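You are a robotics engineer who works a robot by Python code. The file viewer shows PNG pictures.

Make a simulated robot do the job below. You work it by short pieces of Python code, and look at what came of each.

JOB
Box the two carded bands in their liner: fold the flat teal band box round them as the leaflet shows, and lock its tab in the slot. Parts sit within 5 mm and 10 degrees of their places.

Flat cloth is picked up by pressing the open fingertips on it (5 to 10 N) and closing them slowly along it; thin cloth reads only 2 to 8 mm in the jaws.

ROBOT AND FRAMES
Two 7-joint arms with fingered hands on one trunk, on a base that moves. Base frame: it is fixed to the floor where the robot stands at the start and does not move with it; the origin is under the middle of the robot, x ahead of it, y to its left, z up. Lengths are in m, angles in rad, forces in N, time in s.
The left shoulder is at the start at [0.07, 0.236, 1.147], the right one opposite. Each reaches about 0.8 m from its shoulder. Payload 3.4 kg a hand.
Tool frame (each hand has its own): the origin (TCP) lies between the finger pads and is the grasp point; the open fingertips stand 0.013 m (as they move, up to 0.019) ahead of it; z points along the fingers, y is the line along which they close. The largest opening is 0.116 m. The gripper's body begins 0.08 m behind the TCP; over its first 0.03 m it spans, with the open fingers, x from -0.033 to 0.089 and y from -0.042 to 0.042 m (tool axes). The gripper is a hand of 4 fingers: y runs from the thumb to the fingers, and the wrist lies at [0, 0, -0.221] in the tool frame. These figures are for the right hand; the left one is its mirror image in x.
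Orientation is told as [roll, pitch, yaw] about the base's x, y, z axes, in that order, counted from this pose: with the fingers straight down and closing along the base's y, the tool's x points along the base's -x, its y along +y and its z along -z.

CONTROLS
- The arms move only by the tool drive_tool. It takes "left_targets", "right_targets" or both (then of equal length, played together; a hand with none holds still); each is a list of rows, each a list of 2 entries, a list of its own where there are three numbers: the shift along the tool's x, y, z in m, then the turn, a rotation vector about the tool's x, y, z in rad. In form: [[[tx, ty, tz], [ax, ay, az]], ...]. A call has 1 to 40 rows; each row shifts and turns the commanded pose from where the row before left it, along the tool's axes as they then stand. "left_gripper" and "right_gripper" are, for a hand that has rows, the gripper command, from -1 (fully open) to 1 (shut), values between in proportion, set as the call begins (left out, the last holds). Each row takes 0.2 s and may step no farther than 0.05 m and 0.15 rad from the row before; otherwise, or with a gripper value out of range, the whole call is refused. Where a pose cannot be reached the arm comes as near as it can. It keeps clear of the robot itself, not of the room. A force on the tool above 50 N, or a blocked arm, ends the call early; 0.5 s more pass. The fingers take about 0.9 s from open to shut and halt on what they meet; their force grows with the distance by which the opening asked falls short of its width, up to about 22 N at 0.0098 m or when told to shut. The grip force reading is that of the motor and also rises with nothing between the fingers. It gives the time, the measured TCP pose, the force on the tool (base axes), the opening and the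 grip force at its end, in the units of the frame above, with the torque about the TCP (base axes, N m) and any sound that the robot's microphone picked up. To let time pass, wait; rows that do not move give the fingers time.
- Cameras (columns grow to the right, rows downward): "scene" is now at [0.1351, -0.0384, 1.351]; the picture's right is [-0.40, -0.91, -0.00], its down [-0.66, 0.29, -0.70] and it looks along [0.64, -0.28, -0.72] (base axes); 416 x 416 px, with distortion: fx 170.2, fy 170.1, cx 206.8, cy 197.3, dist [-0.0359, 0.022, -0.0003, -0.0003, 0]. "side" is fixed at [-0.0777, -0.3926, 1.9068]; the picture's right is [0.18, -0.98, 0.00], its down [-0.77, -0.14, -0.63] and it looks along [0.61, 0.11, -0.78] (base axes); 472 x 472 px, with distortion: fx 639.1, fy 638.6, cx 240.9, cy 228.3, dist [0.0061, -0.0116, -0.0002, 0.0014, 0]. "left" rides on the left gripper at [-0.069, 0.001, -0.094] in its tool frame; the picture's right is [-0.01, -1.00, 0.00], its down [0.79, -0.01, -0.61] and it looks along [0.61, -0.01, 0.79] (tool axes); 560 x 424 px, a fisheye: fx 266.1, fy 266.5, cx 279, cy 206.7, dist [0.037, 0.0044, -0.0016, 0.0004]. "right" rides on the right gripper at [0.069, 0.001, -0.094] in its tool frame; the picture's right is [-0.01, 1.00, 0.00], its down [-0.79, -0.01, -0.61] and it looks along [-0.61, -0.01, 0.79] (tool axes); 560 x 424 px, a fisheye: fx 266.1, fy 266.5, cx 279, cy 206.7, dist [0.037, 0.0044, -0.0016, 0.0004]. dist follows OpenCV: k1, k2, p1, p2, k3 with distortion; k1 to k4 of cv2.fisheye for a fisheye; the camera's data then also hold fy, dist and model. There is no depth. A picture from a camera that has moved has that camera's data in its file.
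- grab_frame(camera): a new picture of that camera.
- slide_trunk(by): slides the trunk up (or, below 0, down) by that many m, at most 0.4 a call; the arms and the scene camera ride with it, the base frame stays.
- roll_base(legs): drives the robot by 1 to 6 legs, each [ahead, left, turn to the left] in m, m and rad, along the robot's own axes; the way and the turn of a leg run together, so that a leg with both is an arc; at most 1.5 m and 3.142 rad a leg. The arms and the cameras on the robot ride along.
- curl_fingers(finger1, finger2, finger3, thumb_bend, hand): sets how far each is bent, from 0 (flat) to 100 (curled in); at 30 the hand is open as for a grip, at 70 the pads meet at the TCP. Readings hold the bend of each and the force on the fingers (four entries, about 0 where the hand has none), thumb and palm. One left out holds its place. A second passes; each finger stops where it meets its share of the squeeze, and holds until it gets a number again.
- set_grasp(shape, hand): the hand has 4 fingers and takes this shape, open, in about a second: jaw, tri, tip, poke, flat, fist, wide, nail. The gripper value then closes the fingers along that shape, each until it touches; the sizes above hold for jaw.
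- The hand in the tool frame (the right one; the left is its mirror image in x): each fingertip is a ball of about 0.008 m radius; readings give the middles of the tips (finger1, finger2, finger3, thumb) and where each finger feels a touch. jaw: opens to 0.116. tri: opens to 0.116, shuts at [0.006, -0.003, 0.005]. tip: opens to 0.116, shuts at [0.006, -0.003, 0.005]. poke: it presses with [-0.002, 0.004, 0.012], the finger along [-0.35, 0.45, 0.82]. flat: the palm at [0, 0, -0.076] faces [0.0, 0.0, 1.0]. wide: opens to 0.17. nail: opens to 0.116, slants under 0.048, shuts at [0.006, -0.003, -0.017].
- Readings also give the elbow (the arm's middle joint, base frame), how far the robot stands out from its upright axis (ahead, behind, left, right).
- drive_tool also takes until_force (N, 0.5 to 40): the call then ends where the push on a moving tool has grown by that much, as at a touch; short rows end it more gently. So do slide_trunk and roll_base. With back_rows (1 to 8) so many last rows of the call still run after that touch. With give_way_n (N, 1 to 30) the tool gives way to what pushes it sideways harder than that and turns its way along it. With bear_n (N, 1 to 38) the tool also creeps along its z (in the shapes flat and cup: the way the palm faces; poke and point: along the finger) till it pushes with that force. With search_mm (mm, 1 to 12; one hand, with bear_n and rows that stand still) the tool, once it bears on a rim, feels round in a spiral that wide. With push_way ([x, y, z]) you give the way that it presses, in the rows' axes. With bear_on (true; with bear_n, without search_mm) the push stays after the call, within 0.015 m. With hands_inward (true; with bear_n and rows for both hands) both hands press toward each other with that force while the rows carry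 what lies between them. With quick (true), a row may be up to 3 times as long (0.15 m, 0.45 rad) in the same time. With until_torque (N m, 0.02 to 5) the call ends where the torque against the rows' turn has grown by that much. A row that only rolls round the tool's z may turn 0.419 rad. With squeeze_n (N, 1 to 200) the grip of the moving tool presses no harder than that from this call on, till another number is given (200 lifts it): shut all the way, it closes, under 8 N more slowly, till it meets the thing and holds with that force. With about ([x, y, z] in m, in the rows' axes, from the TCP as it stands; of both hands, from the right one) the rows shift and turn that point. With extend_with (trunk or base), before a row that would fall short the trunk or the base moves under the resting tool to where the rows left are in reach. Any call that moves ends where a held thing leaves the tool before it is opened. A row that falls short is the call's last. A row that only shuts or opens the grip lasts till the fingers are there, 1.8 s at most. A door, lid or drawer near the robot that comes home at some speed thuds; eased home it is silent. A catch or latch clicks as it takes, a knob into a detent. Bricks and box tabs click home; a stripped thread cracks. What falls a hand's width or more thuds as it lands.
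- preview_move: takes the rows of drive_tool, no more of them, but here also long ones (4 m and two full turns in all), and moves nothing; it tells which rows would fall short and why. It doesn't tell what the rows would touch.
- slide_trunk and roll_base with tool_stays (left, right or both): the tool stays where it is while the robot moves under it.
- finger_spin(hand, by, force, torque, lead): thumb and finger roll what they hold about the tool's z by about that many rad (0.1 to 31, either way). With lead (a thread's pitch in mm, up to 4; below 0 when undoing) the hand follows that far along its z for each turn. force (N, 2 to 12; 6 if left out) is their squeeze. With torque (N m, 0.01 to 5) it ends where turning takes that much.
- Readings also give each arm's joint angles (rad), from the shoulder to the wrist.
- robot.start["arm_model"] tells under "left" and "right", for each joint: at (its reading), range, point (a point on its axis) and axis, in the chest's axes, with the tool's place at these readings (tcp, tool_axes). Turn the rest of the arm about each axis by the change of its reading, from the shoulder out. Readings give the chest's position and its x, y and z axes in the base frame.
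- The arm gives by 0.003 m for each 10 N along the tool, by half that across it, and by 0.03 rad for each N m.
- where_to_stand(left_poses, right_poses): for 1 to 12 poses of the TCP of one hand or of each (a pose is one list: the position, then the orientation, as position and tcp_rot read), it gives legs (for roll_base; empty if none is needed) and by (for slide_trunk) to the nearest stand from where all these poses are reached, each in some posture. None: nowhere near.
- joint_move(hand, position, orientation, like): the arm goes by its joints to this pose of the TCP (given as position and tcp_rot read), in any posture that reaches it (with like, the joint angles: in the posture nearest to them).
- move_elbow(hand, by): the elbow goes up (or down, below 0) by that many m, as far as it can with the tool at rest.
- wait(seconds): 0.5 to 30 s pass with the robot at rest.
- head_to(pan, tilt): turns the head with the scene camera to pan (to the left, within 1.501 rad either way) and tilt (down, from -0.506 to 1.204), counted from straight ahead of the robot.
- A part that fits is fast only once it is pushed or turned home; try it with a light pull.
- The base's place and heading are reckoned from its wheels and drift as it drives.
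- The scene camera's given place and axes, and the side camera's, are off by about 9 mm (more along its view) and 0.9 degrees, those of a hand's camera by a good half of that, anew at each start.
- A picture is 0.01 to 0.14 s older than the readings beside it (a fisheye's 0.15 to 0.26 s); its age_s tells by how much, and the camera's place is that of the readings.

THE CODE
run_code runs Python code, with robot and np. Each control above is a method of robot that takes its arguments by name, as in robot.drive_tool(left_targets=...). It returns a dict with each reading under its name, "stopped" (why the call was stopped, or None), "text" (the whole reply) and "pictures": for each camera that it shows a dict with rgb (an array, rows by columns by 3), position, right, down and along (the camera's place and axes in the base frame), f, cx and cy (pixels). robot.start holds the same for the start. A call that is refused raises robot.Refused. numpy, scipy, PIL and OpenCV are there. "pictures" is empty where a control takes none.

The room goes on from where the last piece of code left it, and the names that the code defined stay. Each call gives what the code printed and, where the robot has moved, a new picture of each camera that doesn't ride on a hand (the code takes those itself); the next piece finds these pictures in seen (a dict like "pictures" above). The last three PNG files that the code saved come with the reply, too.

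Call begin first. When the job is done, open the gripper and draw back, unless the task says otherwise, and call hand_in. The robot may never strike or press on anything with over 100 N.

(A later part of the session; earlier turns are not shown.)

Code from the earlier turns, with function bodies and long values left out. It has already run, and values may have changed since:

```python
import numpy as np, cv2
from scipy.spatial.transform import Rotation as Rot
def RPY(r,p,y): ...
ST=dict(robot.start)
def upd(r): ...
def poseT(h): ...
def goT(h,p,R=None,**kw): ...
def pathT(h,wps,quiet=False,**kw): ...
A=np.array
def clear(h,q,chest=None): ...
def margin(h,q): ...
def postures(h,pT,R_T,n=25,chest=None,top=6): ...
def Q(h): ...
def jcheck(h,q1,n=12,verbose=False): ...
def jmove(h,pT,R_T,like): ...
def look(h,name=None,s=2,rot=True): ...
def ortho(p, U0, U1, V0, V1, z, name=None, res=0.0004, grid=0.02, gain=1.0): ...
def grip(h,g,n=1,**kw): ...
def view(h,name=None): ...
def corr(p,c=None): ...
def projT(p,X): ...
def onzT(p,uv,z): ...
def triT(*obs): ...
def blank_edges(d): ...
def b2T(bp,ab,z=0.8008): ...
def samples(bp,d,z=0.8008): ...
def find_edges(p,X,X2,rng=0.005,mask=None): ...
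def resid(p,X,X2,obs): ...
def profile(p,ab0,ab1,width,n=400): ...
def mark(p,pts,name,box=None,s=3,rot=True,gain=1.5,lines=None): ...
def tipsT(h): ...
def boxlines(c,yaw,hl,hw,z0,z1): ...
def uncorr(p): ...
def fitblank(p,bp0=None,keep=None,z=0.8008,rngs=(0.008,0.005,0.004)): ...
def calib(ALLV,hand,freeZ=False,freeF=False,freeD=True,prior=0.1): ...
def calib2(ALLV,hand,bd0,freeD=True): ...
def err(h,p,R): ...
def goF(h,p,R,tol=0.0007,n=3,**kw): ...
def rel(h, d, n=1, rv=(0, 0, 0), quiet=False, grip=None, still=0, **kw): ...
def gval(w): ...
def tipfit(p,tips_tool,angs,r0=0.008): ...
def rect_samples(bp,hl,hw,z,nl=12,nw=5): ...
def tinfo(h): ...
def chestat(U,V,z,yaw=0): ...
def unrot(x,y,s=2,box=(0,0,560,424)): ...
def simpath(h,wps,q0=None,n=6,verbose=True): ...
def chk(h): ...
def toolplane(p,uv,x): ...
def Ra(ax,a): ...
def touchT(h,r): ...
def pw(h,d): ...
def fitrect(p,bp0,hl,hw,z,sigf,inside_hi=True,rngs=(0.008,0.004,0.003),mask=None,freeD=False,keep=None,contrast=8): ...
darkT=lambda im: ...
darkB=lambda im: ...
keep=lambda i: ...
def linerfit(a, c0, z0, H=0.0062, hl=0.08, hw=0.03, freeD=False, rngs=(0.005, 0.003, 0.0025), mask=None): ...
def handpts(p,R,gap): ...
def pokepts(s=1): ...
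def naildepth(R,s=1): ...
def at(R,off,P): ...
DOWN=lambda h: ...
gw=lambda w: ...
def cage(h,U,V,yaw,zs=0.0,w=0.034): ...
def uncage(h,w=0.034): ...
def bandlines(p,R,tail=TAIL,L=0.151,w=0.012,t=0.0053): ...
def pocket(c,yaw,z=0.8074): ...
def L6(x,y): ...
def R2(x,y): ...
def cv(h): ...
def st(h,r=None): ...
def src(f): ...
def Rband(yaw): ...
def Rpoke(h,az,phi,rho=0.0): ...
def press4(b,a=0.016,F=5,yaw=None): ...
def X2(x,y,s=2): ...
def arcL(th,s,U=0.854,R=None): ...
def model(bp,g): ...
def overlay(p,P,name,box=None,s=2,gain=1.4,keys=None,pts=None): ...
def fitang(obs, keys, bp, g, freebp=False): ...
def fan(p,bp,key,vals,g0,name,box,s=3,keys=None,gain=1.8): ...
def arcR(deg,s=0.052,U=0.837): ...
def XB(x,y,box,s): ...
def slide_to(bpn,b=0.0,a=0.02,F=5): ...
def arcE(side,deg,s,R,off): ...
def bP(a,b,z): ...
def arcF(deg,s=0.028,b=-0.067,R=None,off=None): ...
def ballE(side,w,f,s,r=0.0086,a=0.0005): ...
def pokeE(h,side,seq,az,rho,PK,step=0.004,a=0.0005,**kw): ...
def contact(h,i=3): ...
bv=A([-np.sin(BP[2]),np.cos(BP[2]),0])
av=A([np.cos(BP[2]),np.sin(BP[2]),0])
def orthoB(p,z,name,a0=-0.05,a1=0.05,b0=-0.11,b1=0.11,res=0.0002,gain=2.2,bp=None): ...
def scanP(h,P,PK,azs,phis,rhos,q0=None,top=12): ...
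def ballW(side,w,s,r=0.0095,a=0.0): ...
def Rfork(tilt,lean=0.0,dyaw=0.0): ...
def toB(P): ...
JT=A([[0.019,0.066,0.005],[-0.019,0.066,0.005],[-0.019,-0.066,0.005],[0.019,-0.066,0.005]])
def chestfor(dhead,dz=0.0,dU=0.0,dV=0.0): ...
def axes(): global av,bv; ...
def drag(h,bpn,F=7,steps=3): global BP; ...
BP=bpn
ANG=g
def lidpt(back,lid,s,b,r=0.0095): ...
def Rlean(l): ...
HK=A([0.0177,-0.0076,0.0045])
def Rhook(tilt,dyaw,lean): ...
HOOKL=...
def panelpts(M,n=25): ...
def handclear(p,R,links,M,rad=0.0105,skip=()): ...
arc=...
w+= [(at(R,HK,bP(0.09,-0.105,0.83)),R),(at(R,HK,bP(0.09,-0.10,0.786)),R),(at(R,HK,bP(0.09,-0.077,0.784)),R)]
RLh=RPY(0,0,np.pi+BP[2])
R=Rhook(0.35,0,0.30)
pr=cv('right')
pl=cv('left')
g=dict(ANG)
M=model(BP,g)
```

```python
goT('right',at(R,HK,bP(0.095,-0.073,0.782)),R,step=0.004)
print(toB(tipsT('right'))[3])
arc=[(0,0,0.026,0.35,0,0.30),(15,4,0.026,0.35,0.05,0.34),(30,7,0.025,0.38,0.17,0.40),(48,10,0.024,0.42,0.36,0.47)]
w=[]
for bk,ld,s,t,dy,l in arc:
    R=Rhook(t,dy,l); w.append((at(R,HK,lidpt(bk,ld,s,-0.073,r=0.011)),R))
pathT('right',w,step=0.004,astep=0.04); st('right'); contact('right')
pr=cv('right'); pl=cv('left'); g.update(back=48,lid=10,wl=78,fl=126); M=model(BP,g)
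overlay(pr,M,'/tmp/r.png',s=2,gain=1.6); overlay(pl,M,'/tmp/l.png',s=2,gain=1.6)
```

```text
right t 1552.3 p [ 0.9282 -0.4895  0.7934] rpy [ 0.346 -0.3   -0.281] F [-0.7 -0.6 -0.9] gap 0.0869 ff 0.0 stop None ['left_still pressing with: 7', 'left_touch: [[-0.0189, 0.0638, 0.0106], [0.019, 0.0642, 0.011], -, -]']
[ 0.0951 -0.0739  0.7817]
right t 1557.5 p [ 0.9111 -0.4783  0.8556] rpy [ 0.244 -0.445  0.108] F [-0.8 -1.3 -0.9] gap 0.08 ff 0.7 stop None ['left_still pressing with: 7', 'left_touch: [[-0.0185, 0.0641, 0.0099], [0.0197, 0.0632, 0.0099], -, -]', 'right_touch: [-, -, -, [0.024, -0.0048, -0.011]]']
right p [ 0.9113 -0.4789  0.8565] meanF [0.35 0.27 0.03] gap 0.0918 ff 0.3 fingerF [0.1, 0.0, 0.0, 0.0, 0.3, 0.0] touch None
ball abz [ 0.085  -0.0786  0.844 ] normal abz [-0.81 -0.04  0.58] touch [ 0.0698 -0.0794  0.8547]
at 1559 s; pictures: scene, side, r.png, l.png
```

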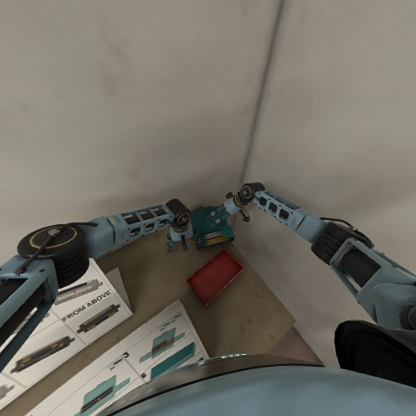

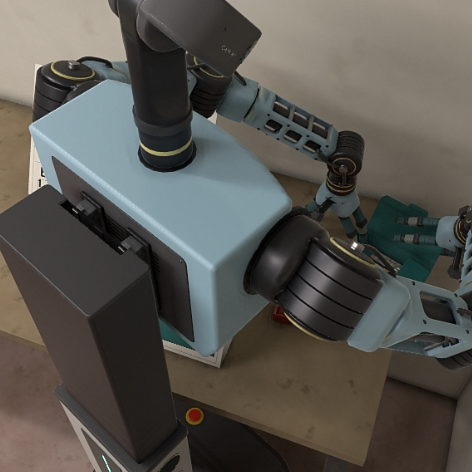

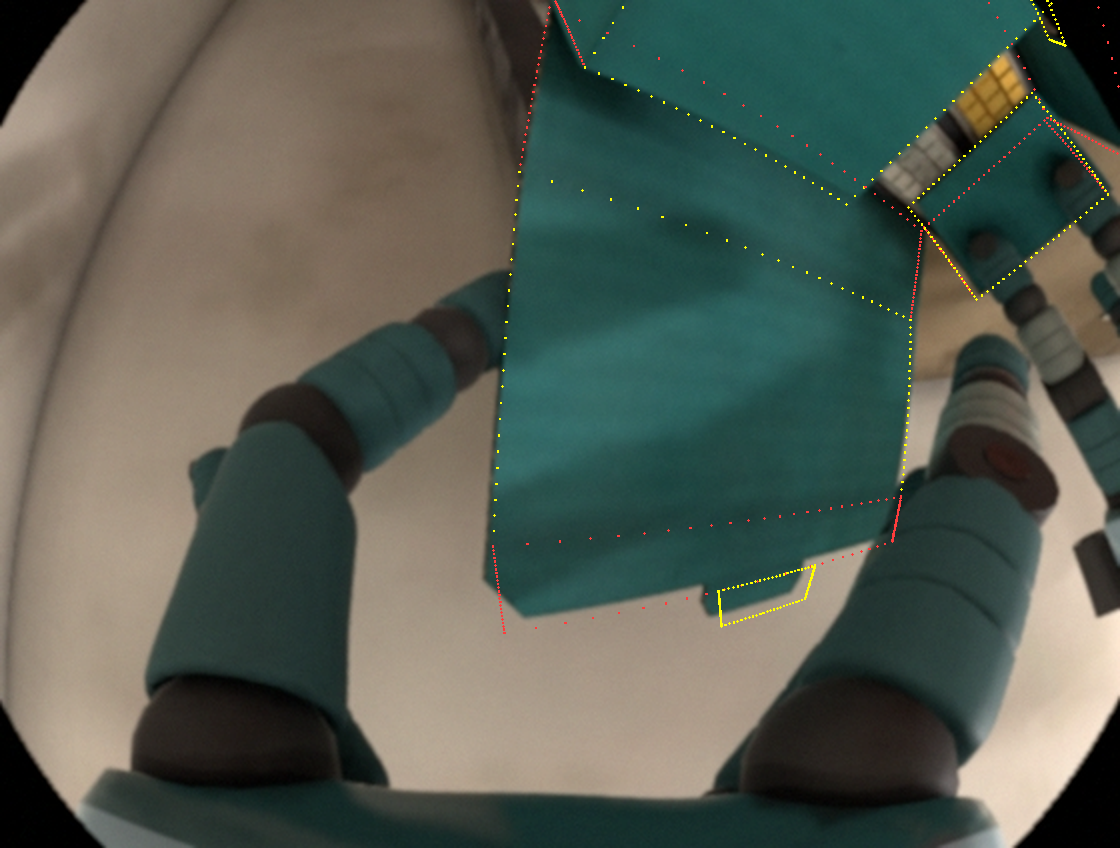

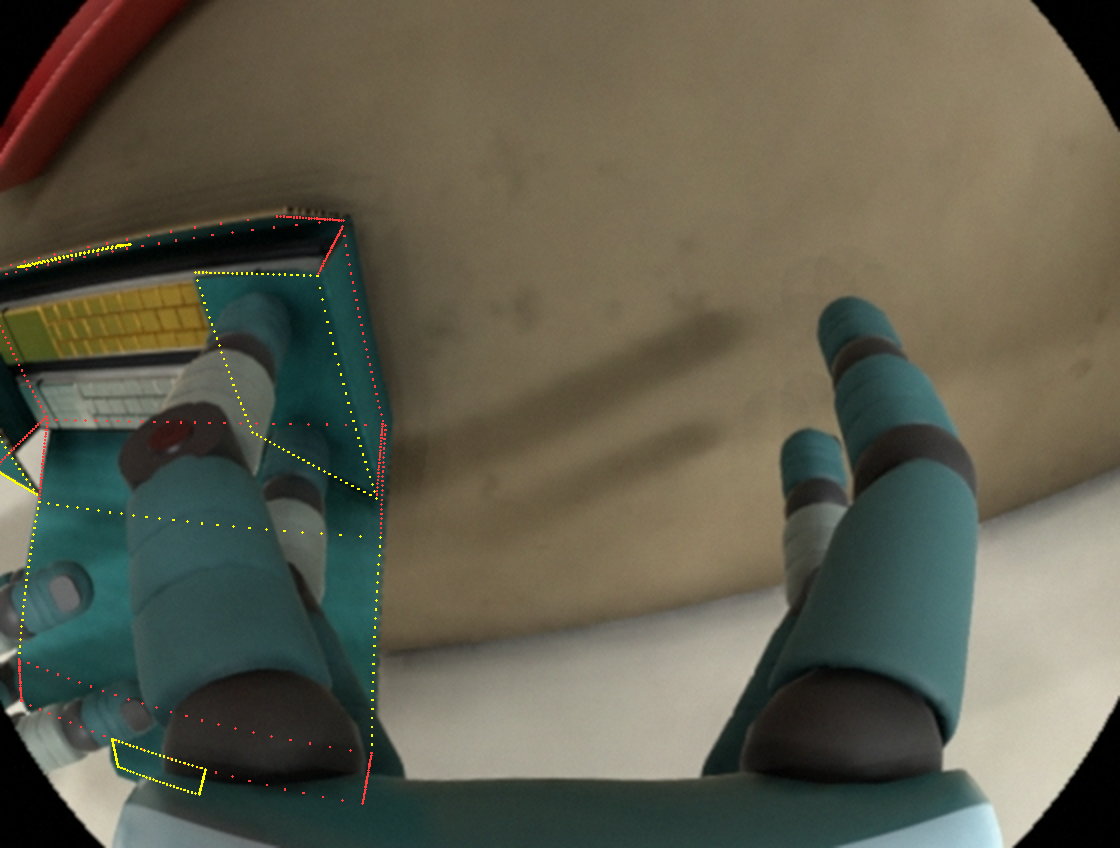

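```python
print(ST['right_fingertips'],ST['right_bend'])
arc=[(52,10,0.024,0.43,0.40,0.49,-0.070),(70,11,0.023,0.46,0.55,0.58,-0.068),(85,13,0.022,0.48,0.65,0.68,-0.068)]
w=[]
for bk,ld,s,t,dy,l,b in arc:
    R=Rhook(t,dy,l); p=at(R,HK,lidpt(bk,ld,s,b,r=0.010)); w.append((p,R)); gg=dict(g); gg.update(back=bk,lid=ld); print(handclear(p,R,HOOKL,model(BP,gg)))
pathT('right',w,step=0.004,astep=0.04); st('right'); contact('right'); print(ST['right_fingertips'],ST['left_finger forces'],toB(tipsT('left'))[:2])
pr=cv('right'); pl=cv('left'); g.update(back=85,lid=13); M=model(BP,g)
overlay(pr,M,'/tmp/r.png',s=2,gain=1.6); overlay(pl,M,'/tmp/l.png',s=2,gain=1.6)
```

```text
[[0.0197, 0.0921, -0.011], [-0.0192, 0.0919, -0.0119], [-0.0192, -0.0842, -0.0048], [0.015, -0.0099, 0.0018]] [0.0, 0.0, 10.0, 66.0]
[(0.022, 'thb', 'lid'), (0.026, 'f2', 'lid'), (0.028, 'f3', 'flap')]
[(0.02, 'thb', 'lid'), (0.023, 'palm', 'flap'), (0.024, 'f2', 'tab')]
[(0.013, 'f2', 'tab'), (0.024, 'thb', 'flap'), (0.025, 'palm', 'flap')]
right t 1562.6 p [ 0.8727 -0.4568  0.8719] rpy [ 0.029 -0.526  0.495] F [ 0.2 -0.4  1. ] gap 0.0811 ff 0.5 stop None ['left_still pressing with: 7', 'left_touch: [[-0.0185, 0.063, 0.0107], [0.0191, 0.0638, 0.0098], -, -]', 'right_touch: [-, -, -, [0.0246, 0.003, 0.0001]]']
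right p [ 0.8725 -0.4571  0.8718] meanF [0.46 0.16 0.01] gap 0.0912 ff 0.3 fingerF [0.0, 0.0, 0.1, 0.0, 0.3, 0.1] touch [None, None, None, [0.0219, -0.016, -0.0147]]
ball abz [ 0.0483 -0.0703  0.8576] normal abz [-0.37 -0.58  0.73] touch [ 0.0403 -0.0828  0.8731]
[[0.0197, 0.0921, -0.011], [-0.0193, 0.0914, -0.0118], [-0.0192, -0.0842, -0.0048], [0.0172, -0.0134, 0.0061]] [2.4, 3.4, 0.0, 0.1, 0.1, 0.1] [[-0.0203  0.0709  0.8324]
 [ 0.0172  0.0679  0.8315]]
at 1564 s; pictures: scene, side, r.png, l.png
```

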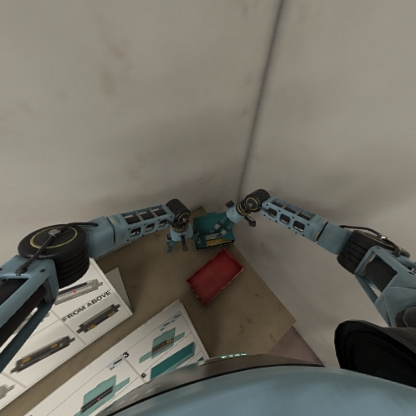

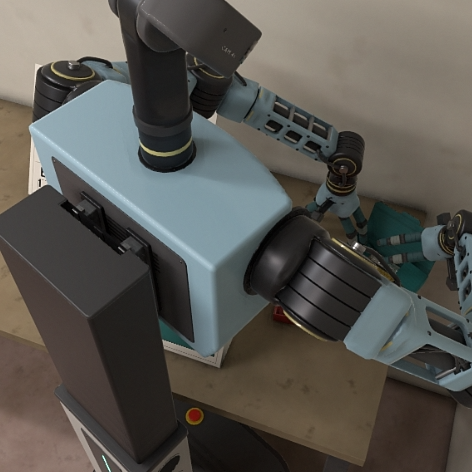

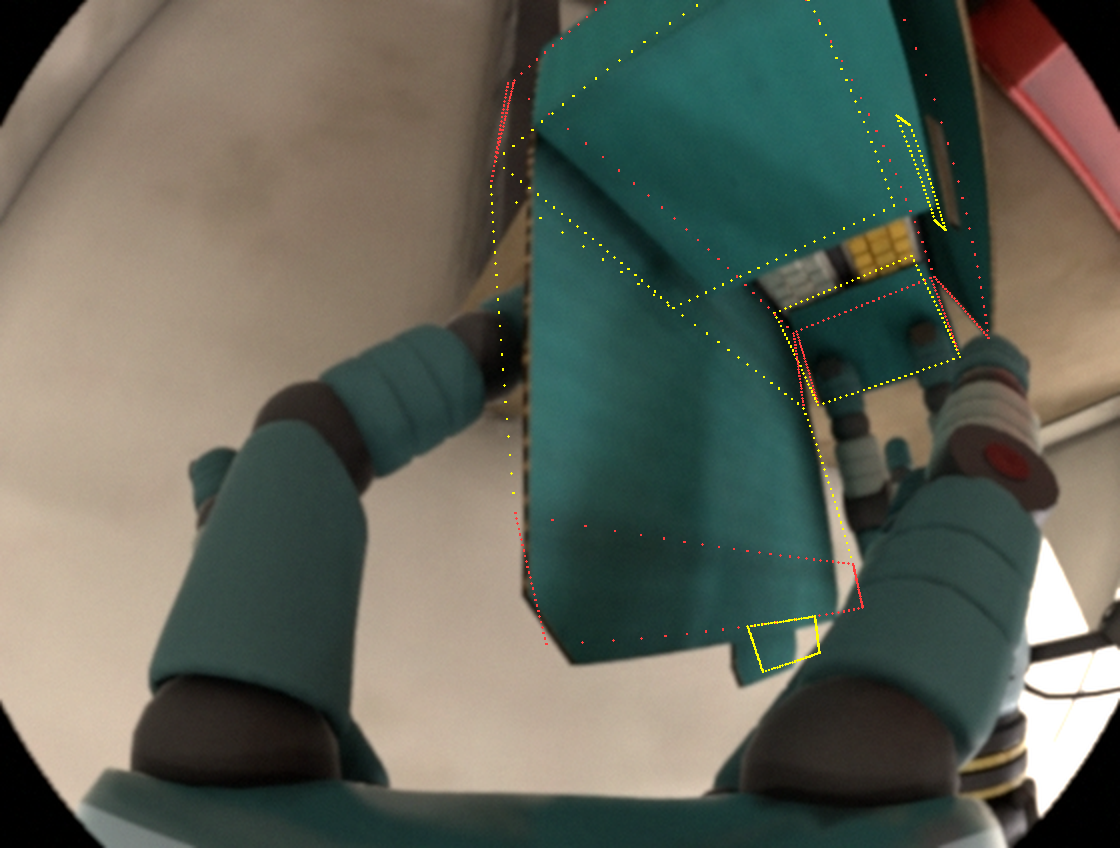

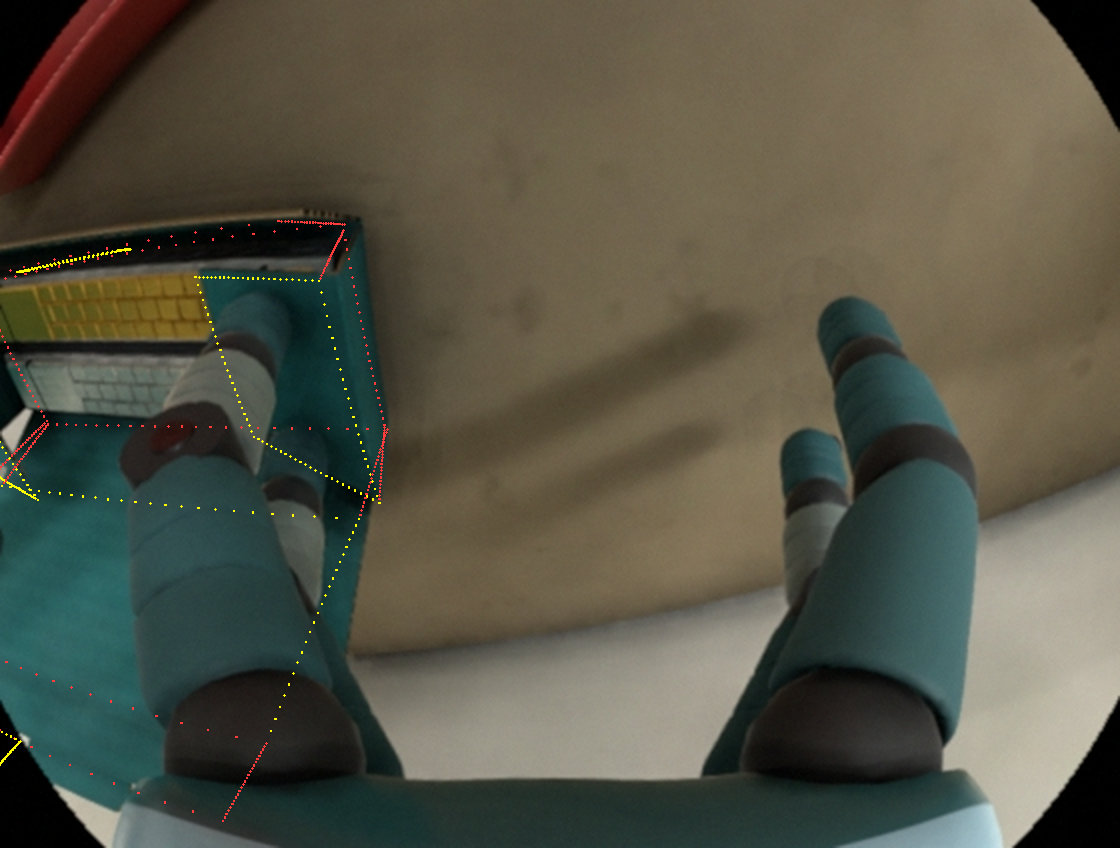

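```python
obs=[(pr,X2(541,50),'wr',3),(pr,X2(537,127),'wr',2),(pr,X2(930,210),'fr',1),(pr,X2(741,686),'tab',1),(pr,X2(733,643),'tab',0),(pr,X2(958,226),'slot',2),(pr,X2(937,120),'slot',1),
     (pl,X2(358,216),'front',3),(pl,X2(303,210),'front',2),(pl,X2(33,410),'back',0),(pl,X2(334,275),'wl',1),(pl,X2(203,275),'fl',1)]
bpn,g=fitang(obs,['wl','fl','wr','fr','front','back','lid'],BP,g,freebp=True)
```

```text
{'wl': 77.0, 'fl': 125.6, 'wr': 85.7, 'fr': 77.5, 'front': 68.1, 'back': 89.3, 'lid': 0.1} [ 0.8372 -0.3903 -0.346 ] res px [ 1.1  1.2 -1.5  2.4  1.9 -1.2 -0.2 -4.  -0.2 -5.3  1.1  2.2  1.7  1.1 -0.9  3.2 -3.6 -0.1  1.7 -2.6  1.1  2.6 -1.7 -3.5]
at 1564 s; pictures: none, as the robot has not moved
```

```python
BP=bpn.copy(); axes()
upd(robot.wait(seconds=12)); st('right')
rel('right',0.03*av+A([0,0,-0.004]),8,rv=bv*0.12)
rel('right',-0.04*bv+0.005*av,5)
rel('right',-0.05*bv+A([0,0,0.04]),4)
rel('left',A([0,0,0.010]),4); rel('left',A([0,0,0.03])+0.01*bv,4); rel('left',A([0,0,0.04])+0.03*bv-0.03*av,3)
upd(robot.set_grasp(shape='jaw',hand='right'))
pr=cv('right'); pl=cv('left'); g.update(back=66,lid=0,wl=82,fl=104); M=model(BP,g)
overlay(pr,M,'/tmp/r.png',s=2,gain=1.6); overlay(pl,M,'/tmp/l.png',s=2,gain=1.6)
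```

```text
right p [ 0.8725 -0.4569  0.8718] meanF [ 0.47 -0.63  0.34] gap 0.0871 ff 0.4 fingerF [0.0, 0.0, 0.0, 0.1, 0.2, 0.0] touch None
right t 1580.6 p [ 0.9005 -0.4672  0.8683] rpy [ 0.127 -0.444  0.443] F [0.2 0.6 0.4] gap 0.0868 ff 0.2 stop None ['left_still pressing with: 7', 'left_touch: [[-0.0182, 0.0629, 0.0113], [0.0192, 0.064, 0.0094], -, -]']
right t 1582.1 p [ 0.8911 -0.5068  0.8706] rpy [ 0.128 -0.444  0.445] F [0.7 0.3 0.4] gap 0.0868 ff 0.1 stop None ['left_still pressing with: 7', 'left_touch: [[-0.0173, 0.0643, 0.0109], [0.0187, 0.0644, 0.0099], -, -]']
right t 1583.3 p [ 0.876  -0.5538  0.9092] rpy [ 0.128 -0.444  0.445] F [-0.2 -0.4 -0.3] gap 0.0868 ff 0.0 stop None ['left_still pressing with: 7', 'left_touch: [[-0.0183, 0.0642, 0.0115], [0.0184, 0.0638, 0.0096], -, -]']
left t 1584.7 p [ 0.8775 -0.262   0.8418] rpy [ 0.001 -0.005  2.856] F [0.2 0.7 0.5] gap 0.1152 ff 0.1 stop None ['left_touch: [-, [0.019, 0.0627, 0.0124], -, -]']
left t 1586.1 p [ 0.8822 -0.255   0.8741] rpy [ 0.001 -0.004  2.856] F [-0.2 -0.4 -0.7] gap 0.1157 ff 0.1 stop None []
left t 1587.2 p [ 0.863  -0.2142  0.9143] rpy [ 0.001 -0.004  2.856] F [0.4 0.3 0. ] gap 0.1157 ff 0.0 stop None []
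at 1589 s; pictures: scene, side, r.png, l.png
```

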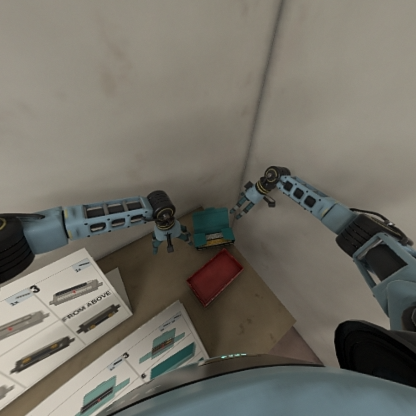

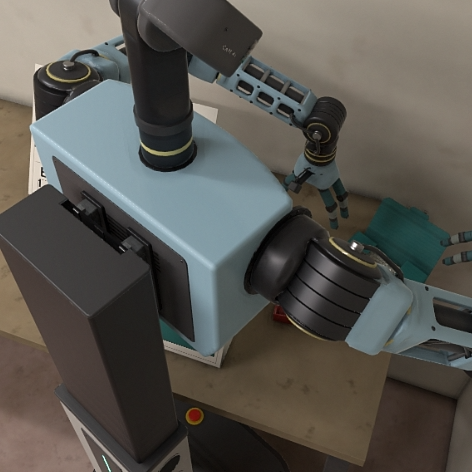

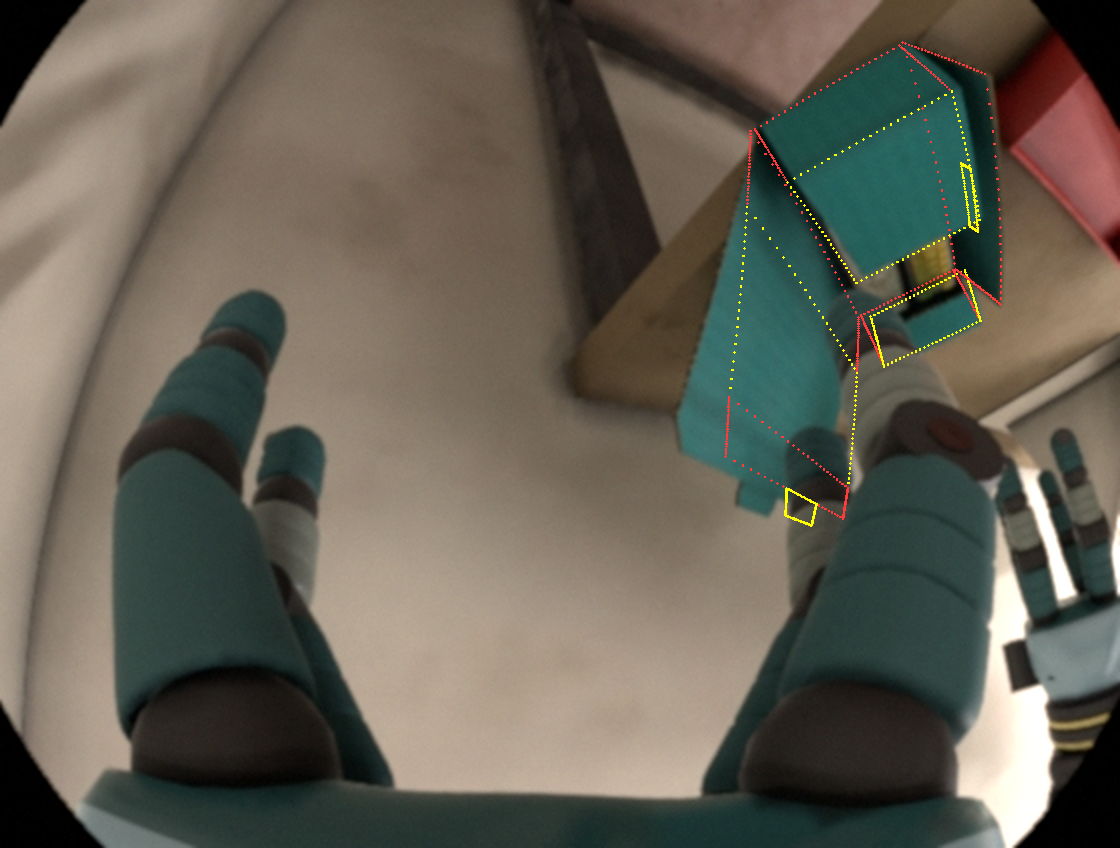

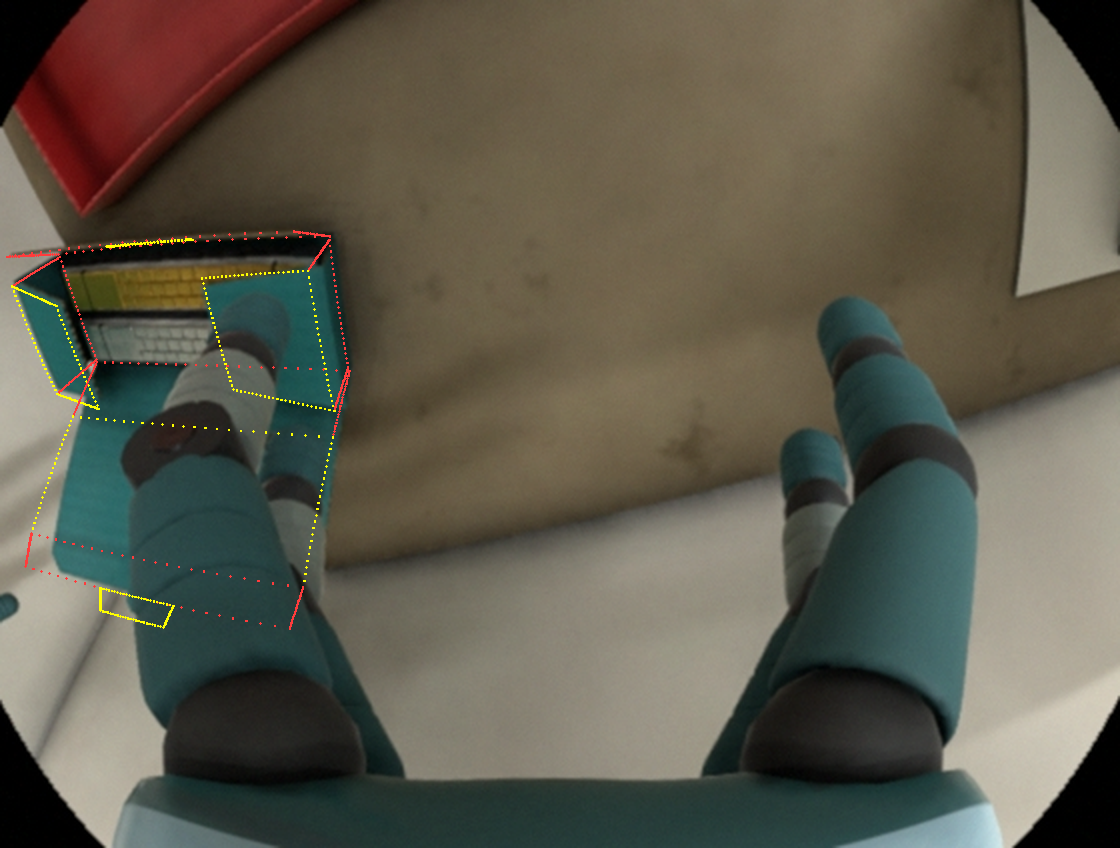

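```python
overlay(pr,M,'/tmp/r.png',box=(330,10,520,270),s=4,gain=1.8,keys=[]); overlay(pl,M,'/tmp/l.png',box=(0,100,200,320),s=5,gain=1.8,keys=[])
```

```text
at 1589 s; pictures: r.png, l.png
```

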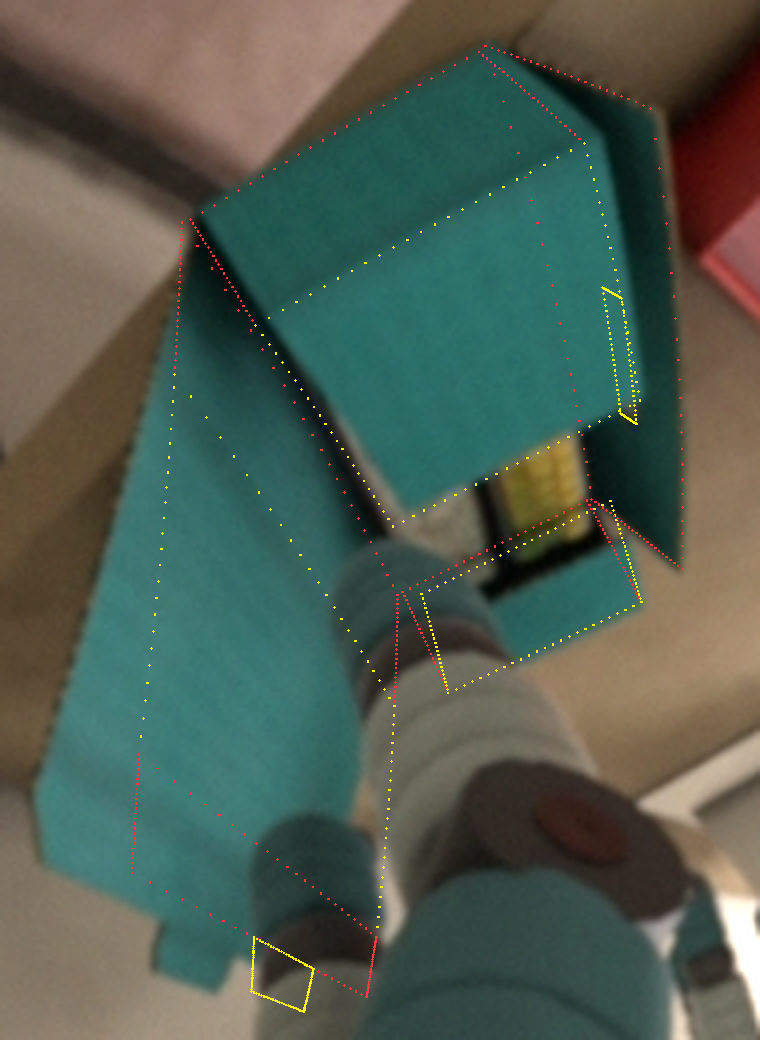

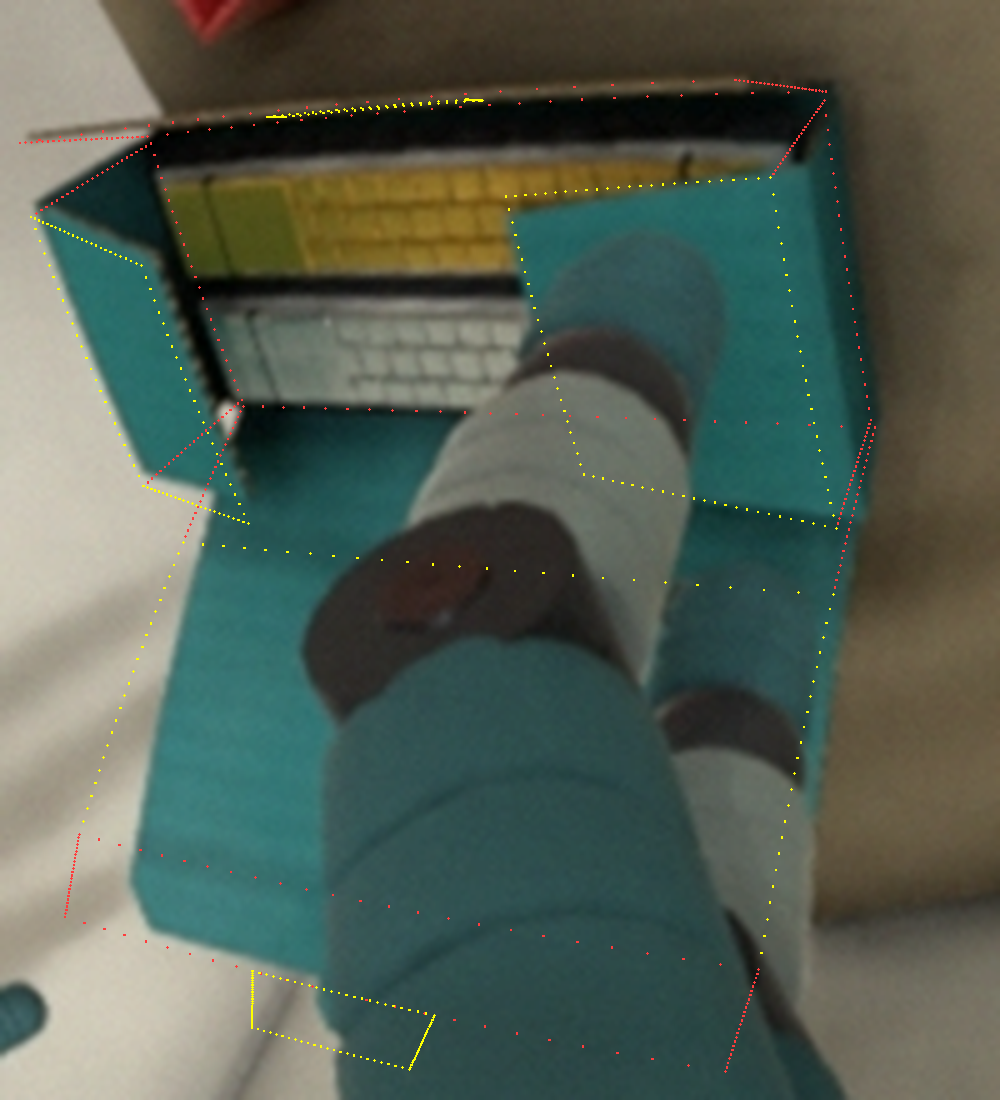

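```python
b1=(330,10,520,270); b2=(0,100,200,320)
obs=[(pr,XB(493,42,b1,4),'front',0),(pr,XB(660,110,b1,4),'front',1),(pr,XB(684,572,b1,4),'front',2),(pr,XB(603,135,b1,4),'wr',1),(pr,XB(270,320,b1,4),'wr',2),(pr,XB(407,512,b1,4),'fr',2),(pr,XB(646,400,b1,4),'fr',1),
     (pr,XB(195,207,b1,4),'wr',3),(pr,XB(644,610,b1,4),'wl',1),(pr,XB(605,545,b1,4),'fl',1),(pr,XB(155,968,b1,4),'tab',1),(pr,XB(216,994,b1,4),'tab',2),(pr,XB(160,922,b1,4),'tab',0),
     (pl,XB(832,85,b2,5),'front',3),(pl,XB(28,136,b2,5),'front',1),(pl,XB(38,205,b2,5),'wr',1),(pl,XB(150,470,b2,5),'wr',2),(pl,XB(158,250,b2,5),'fr',1),(pl,XB(808,168,b2,5),'wl',1),(pl,XB(512,212,b2,5),'fl',1),(pl,XB(860,518,b2,5),'wl',2)]
bpn,g=fitang(obs,['wl','fl','wr','fr','front','back'],BP,g,freebp=True); BP=bpn; ANG=g; axes()
```

```text
{'wl': 72.8, 'fl': 104.3, 'wr': 87.5, 'fr': 78.0, 'front': 69.6, 'back': 56.1} [ 0.836  -0.3897 -0.3599] res px [ 1.1  0.   0.1 -0.3 -0.9  0.1 -1.1  2.3  0.1  0.3 -2.   1.5 -0.7 -1.1  1.5  1.2 -1.  -0.6  5.5 -3.  -0.2 -0.3  0.1 -0.8  0.9 -1.4 -0.6  1.1 -1.9
 -0.1 -1.3 -0.  -1.8  1.3 -1.   0.1  0.5  1.2 -0.3 -0.5  1.1  1.5]
at 1589 s; pictures: none, as the robot has not moved
```

```python
Rpu=Rot.from_rotvec(av*0.12).as_matrix()@RPY(0,0,BP[2]); PT=A([0,0.066,0.005])
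w=[(at(Rpu,PT,bP(0.003,-0.115,0.89)),Rpu),(at(Rpu,PT,bP(0.003,-0.105,0.8135)),Rpu),(at(Rpu,PT,bP(0.003,-0.005,0.8135)),Rpu)]
simpath('right',w)
RLv=Rot.from_rotvec([-0.25,0,0]).as_matrix()@RPY(0,0,2.6)
simpath('left',[((0.85,-0.16,0.96),RLv)])
```

```text
[ 0.775  -0.5603  0.8871] 0.0 [ 0.71  0.9  -0.97  1.44 -1.94  1.34  1.98] 0.67 (np.float64(0.092), 'wrist-rwall') worst (np.float64(0.067), 'wrist-rwall')
[ 0.7786 -0.5509  0.8106] 0.0 [ 0.66  0.75 -1.02  1.21 -2.    1.19  1.91] 0.82 (np.float64(0.075), 'neck-table') worst (np.float64(0.067), 'wrist-rwall')
[ 0.8138 -0.4573  0.8106] 0.0 [ 0.69  0.59 -1.09  1.26 -2.12  1.23  2.13] 0.74 (np.float64(0.075), 'neck-table') worst (np.float64(0.067), 'wrist-rwall')
[ 0.85 -0.16  0.96] 0.0 [ 1.4   0.78 -1.81  1.97 -1.83  1.05  2.62] 0.38 (np.float64(0.077), 'neck-leaflet') worst (np.float64(0.077), 'neck-leaflet')
at 1589 s; pictures: none, as the robot has not moved
```

```python
goT('left',(0.845,-0.175,0.965),RLv); chk('left')
goT('right',*w[0],grip=-1)
goF('right',*w[1],step=0.015); print(toB(tipsT('right')))
rel('right',0.055*bv,14)
print(toB(tipsT('right'))[:2], ST['right_finger forces'])
bq=BP+A([*(0.039*bv[:2]),0]); M=model(bq,ANG)
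pr=cv('right'); pl=cv('left'); overlay(pr,M,'/tmp/r.png',s=2,gain=1.6); overlay(pl,M,'/tmp/l.png',s=2,gain=1.6)
```

```text
left t 1590.3 p [ 0.8457 -0.1762  0.9637] rpy [0.211 0.133 2.609] F [ 0.5 -0.5 -1. ] gap 0.1157 ff 0.1 stop None []
   q [ 1.4   0.73 -1.79  1.95 -1.84  1.06  2.66] (np.float64(0.089), 'fore-leaflet')
right t 1592.5 p [ 0.7755 -0.5622  0.8888] rpy [ 0.12   0.002 -0.361] F [ 0.   0.5 -0.2] gap 0.1157 ff 0.0 stop None []
right t 1594.7 p [ 0.779  -0.5508  0.8103] rpy [ 0.118 -0.004 -0.359] F [-0.  -0.3  1.5] gap 0.1157 ff 0.1 stop None []
[[-0.016  -0.1049  0.813 ]
 [ 0.023  -0.1048  0.8139]
 [ 0.0226 -0.2361  0.7987]
 [-0.0153 -0.2353  0.7963]]
right t 1597.9 p [ 0.7989 -0.4984  0.8095] rpy [ 0.118 -0.004 -0.359] F [-0.4 -0.2 -0.4] gap 0.1157 ff 0.0 stop None ['right_touch: [[0.0189, 0.0733, 0.0096], [-0.0182, 0.0737, 0.0096], -, -]']
[[-0.0158 -0.0489  0.8122]
 [ 0.0232 -0.0489  0.8131]] [0.3, 0.4, 0.1, 0.0, 0.0, 0.0]
at 1599 s; pictures: scene, side, r.png, l.png
```

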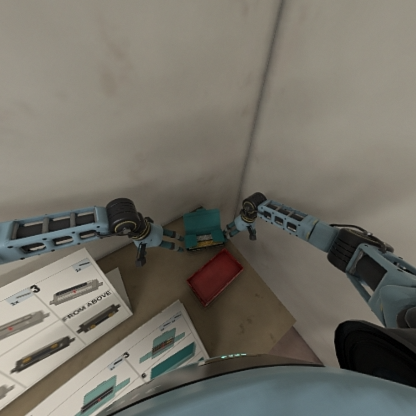

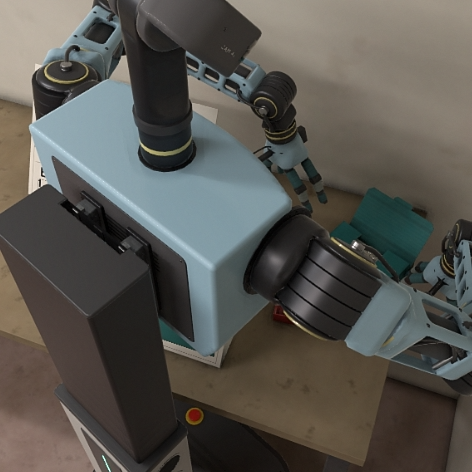

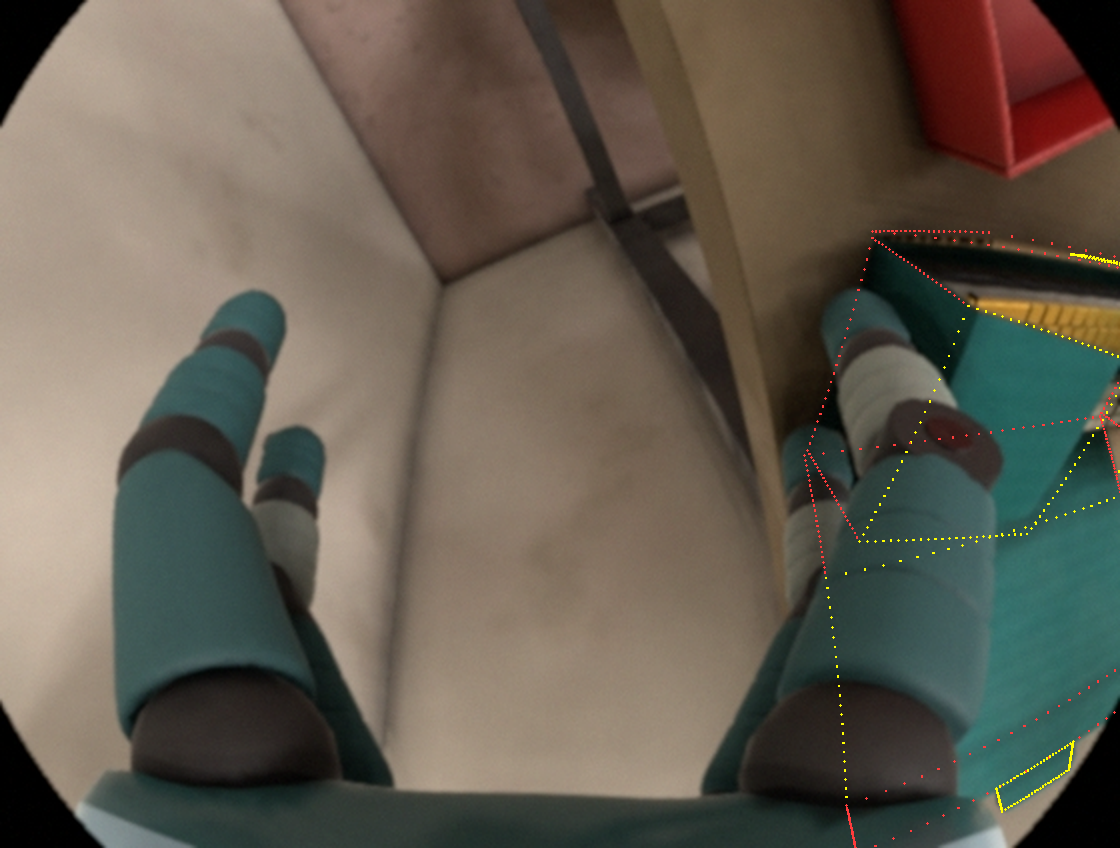

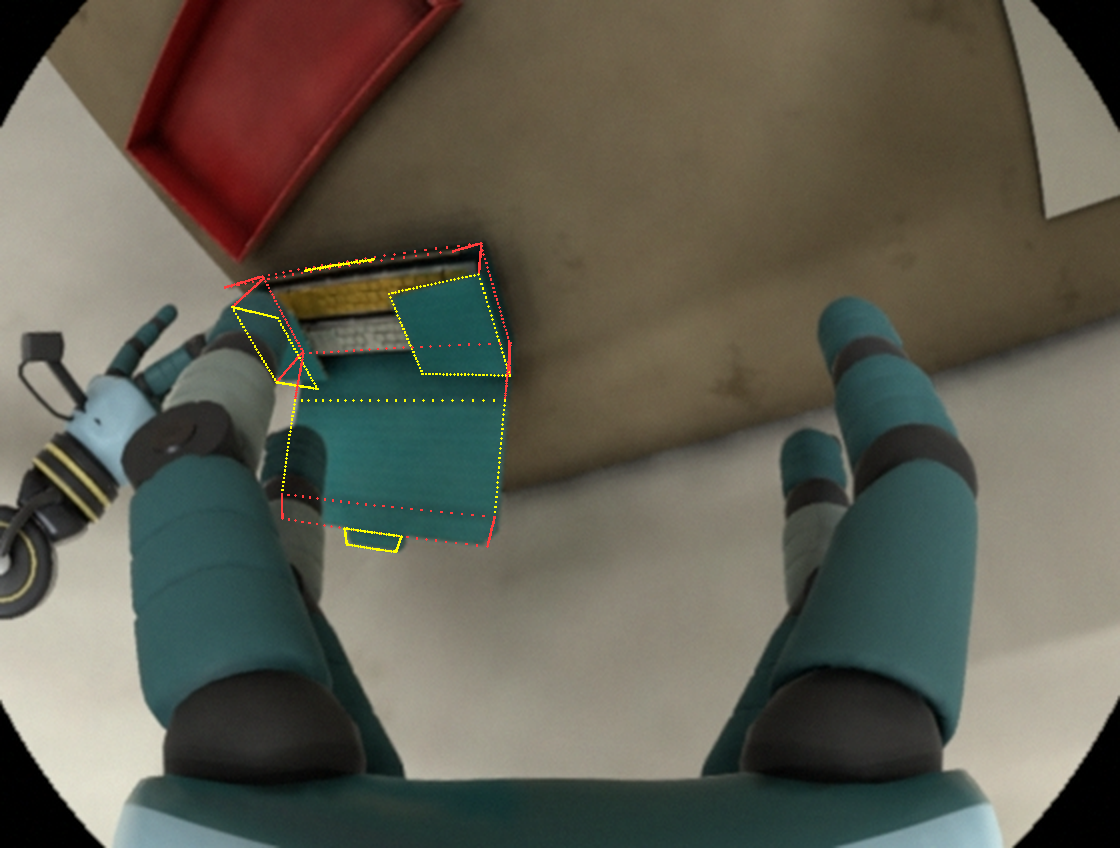

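```python
BP=bq.copy(); axes()
p,R=poseT('right'); loc=toB(p); b0=BP.copy(); w=[]
for k in range(1,6):
    y=b0[2]+0.21*k/5; ym=b0[2]+0.21*k/10
    c=b0[:2]+0.052*k/5*A([-np.sin(ym-0.08),np.cos(ym-0.08)])
    P=b2T(A([c[0],c[1],y]),loc[None,:2])[0]; P[2]=0.8108
    w.append((P,Rot.from_rotvec([0,0,y-b0[2]]).as_matrix()@R))
print('low tips at end',(w[-1][0]+JT@w[-1][1].T).round(3))
pathT('right',w,step=0.004,astep=0.02); BP=A([c[0],c[1],y]); axes(); print(BP)
rel('right',-0.015*bv,3); rel('right',A([0,0,0.08])-0.01*bv,3)
goT('right',bP(-0.03,-0.05,0.985),RPY(0,0,BP[2]))
M=model(BP,ANG)
pr=cv('right'); pl=cv('left'); overlay(pr,M,'/tmp/r.png',box=(160,40,480,300),s=4,gain=1.6); overlay(pl,M,'/tmp/l.png',box=(100,80,340,320),s=4,gain=1.6)
```

```text
low tips at end [[ 0.839 -0.388  0.814]
 [ 0.876 -0.394  0.814]
 [ 0.857 -0.524  0.798]
 [ 0.819 -0.518  0.798]]
right t 1603.5 p [ 0.8481 -0.458   0.8118] rpy [ 0.119 -0.001 -0.155] F [-0.8 -1.1 -1. ] gap 0.1158 ff 0.0 stop None ['right_touch: [-, [-0.0233, 0.0736, 0.0104], -, -]']
[ 0.8669 -0.3041 -0.1499]
right t 1604.6 p [ 0.8452 -0.4697  0.8116] rpy [ 0.119 -0.006 -0.152] F [ 0.  -0.1  0.1] gap 0.1153 ff 0.0 stop None []
right t 1605.7 p [ 0.8416 -0.484   0.891 ] rpy [ 0.119 -0.007 -0.153] F [-0.2 -0.6 -0.8] gap 0.1153 ff 0.2 stop None []
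right t 1607.5 p [ 0.832  -0.3478  0.9842] rpy [-0.003  0.007 -0.148] F [ 0.9  0.2 -0.1] gap 0.1153 ff 0.0 stop None []
at 1609 s; pictures: scene, side, r.png, l.png
```

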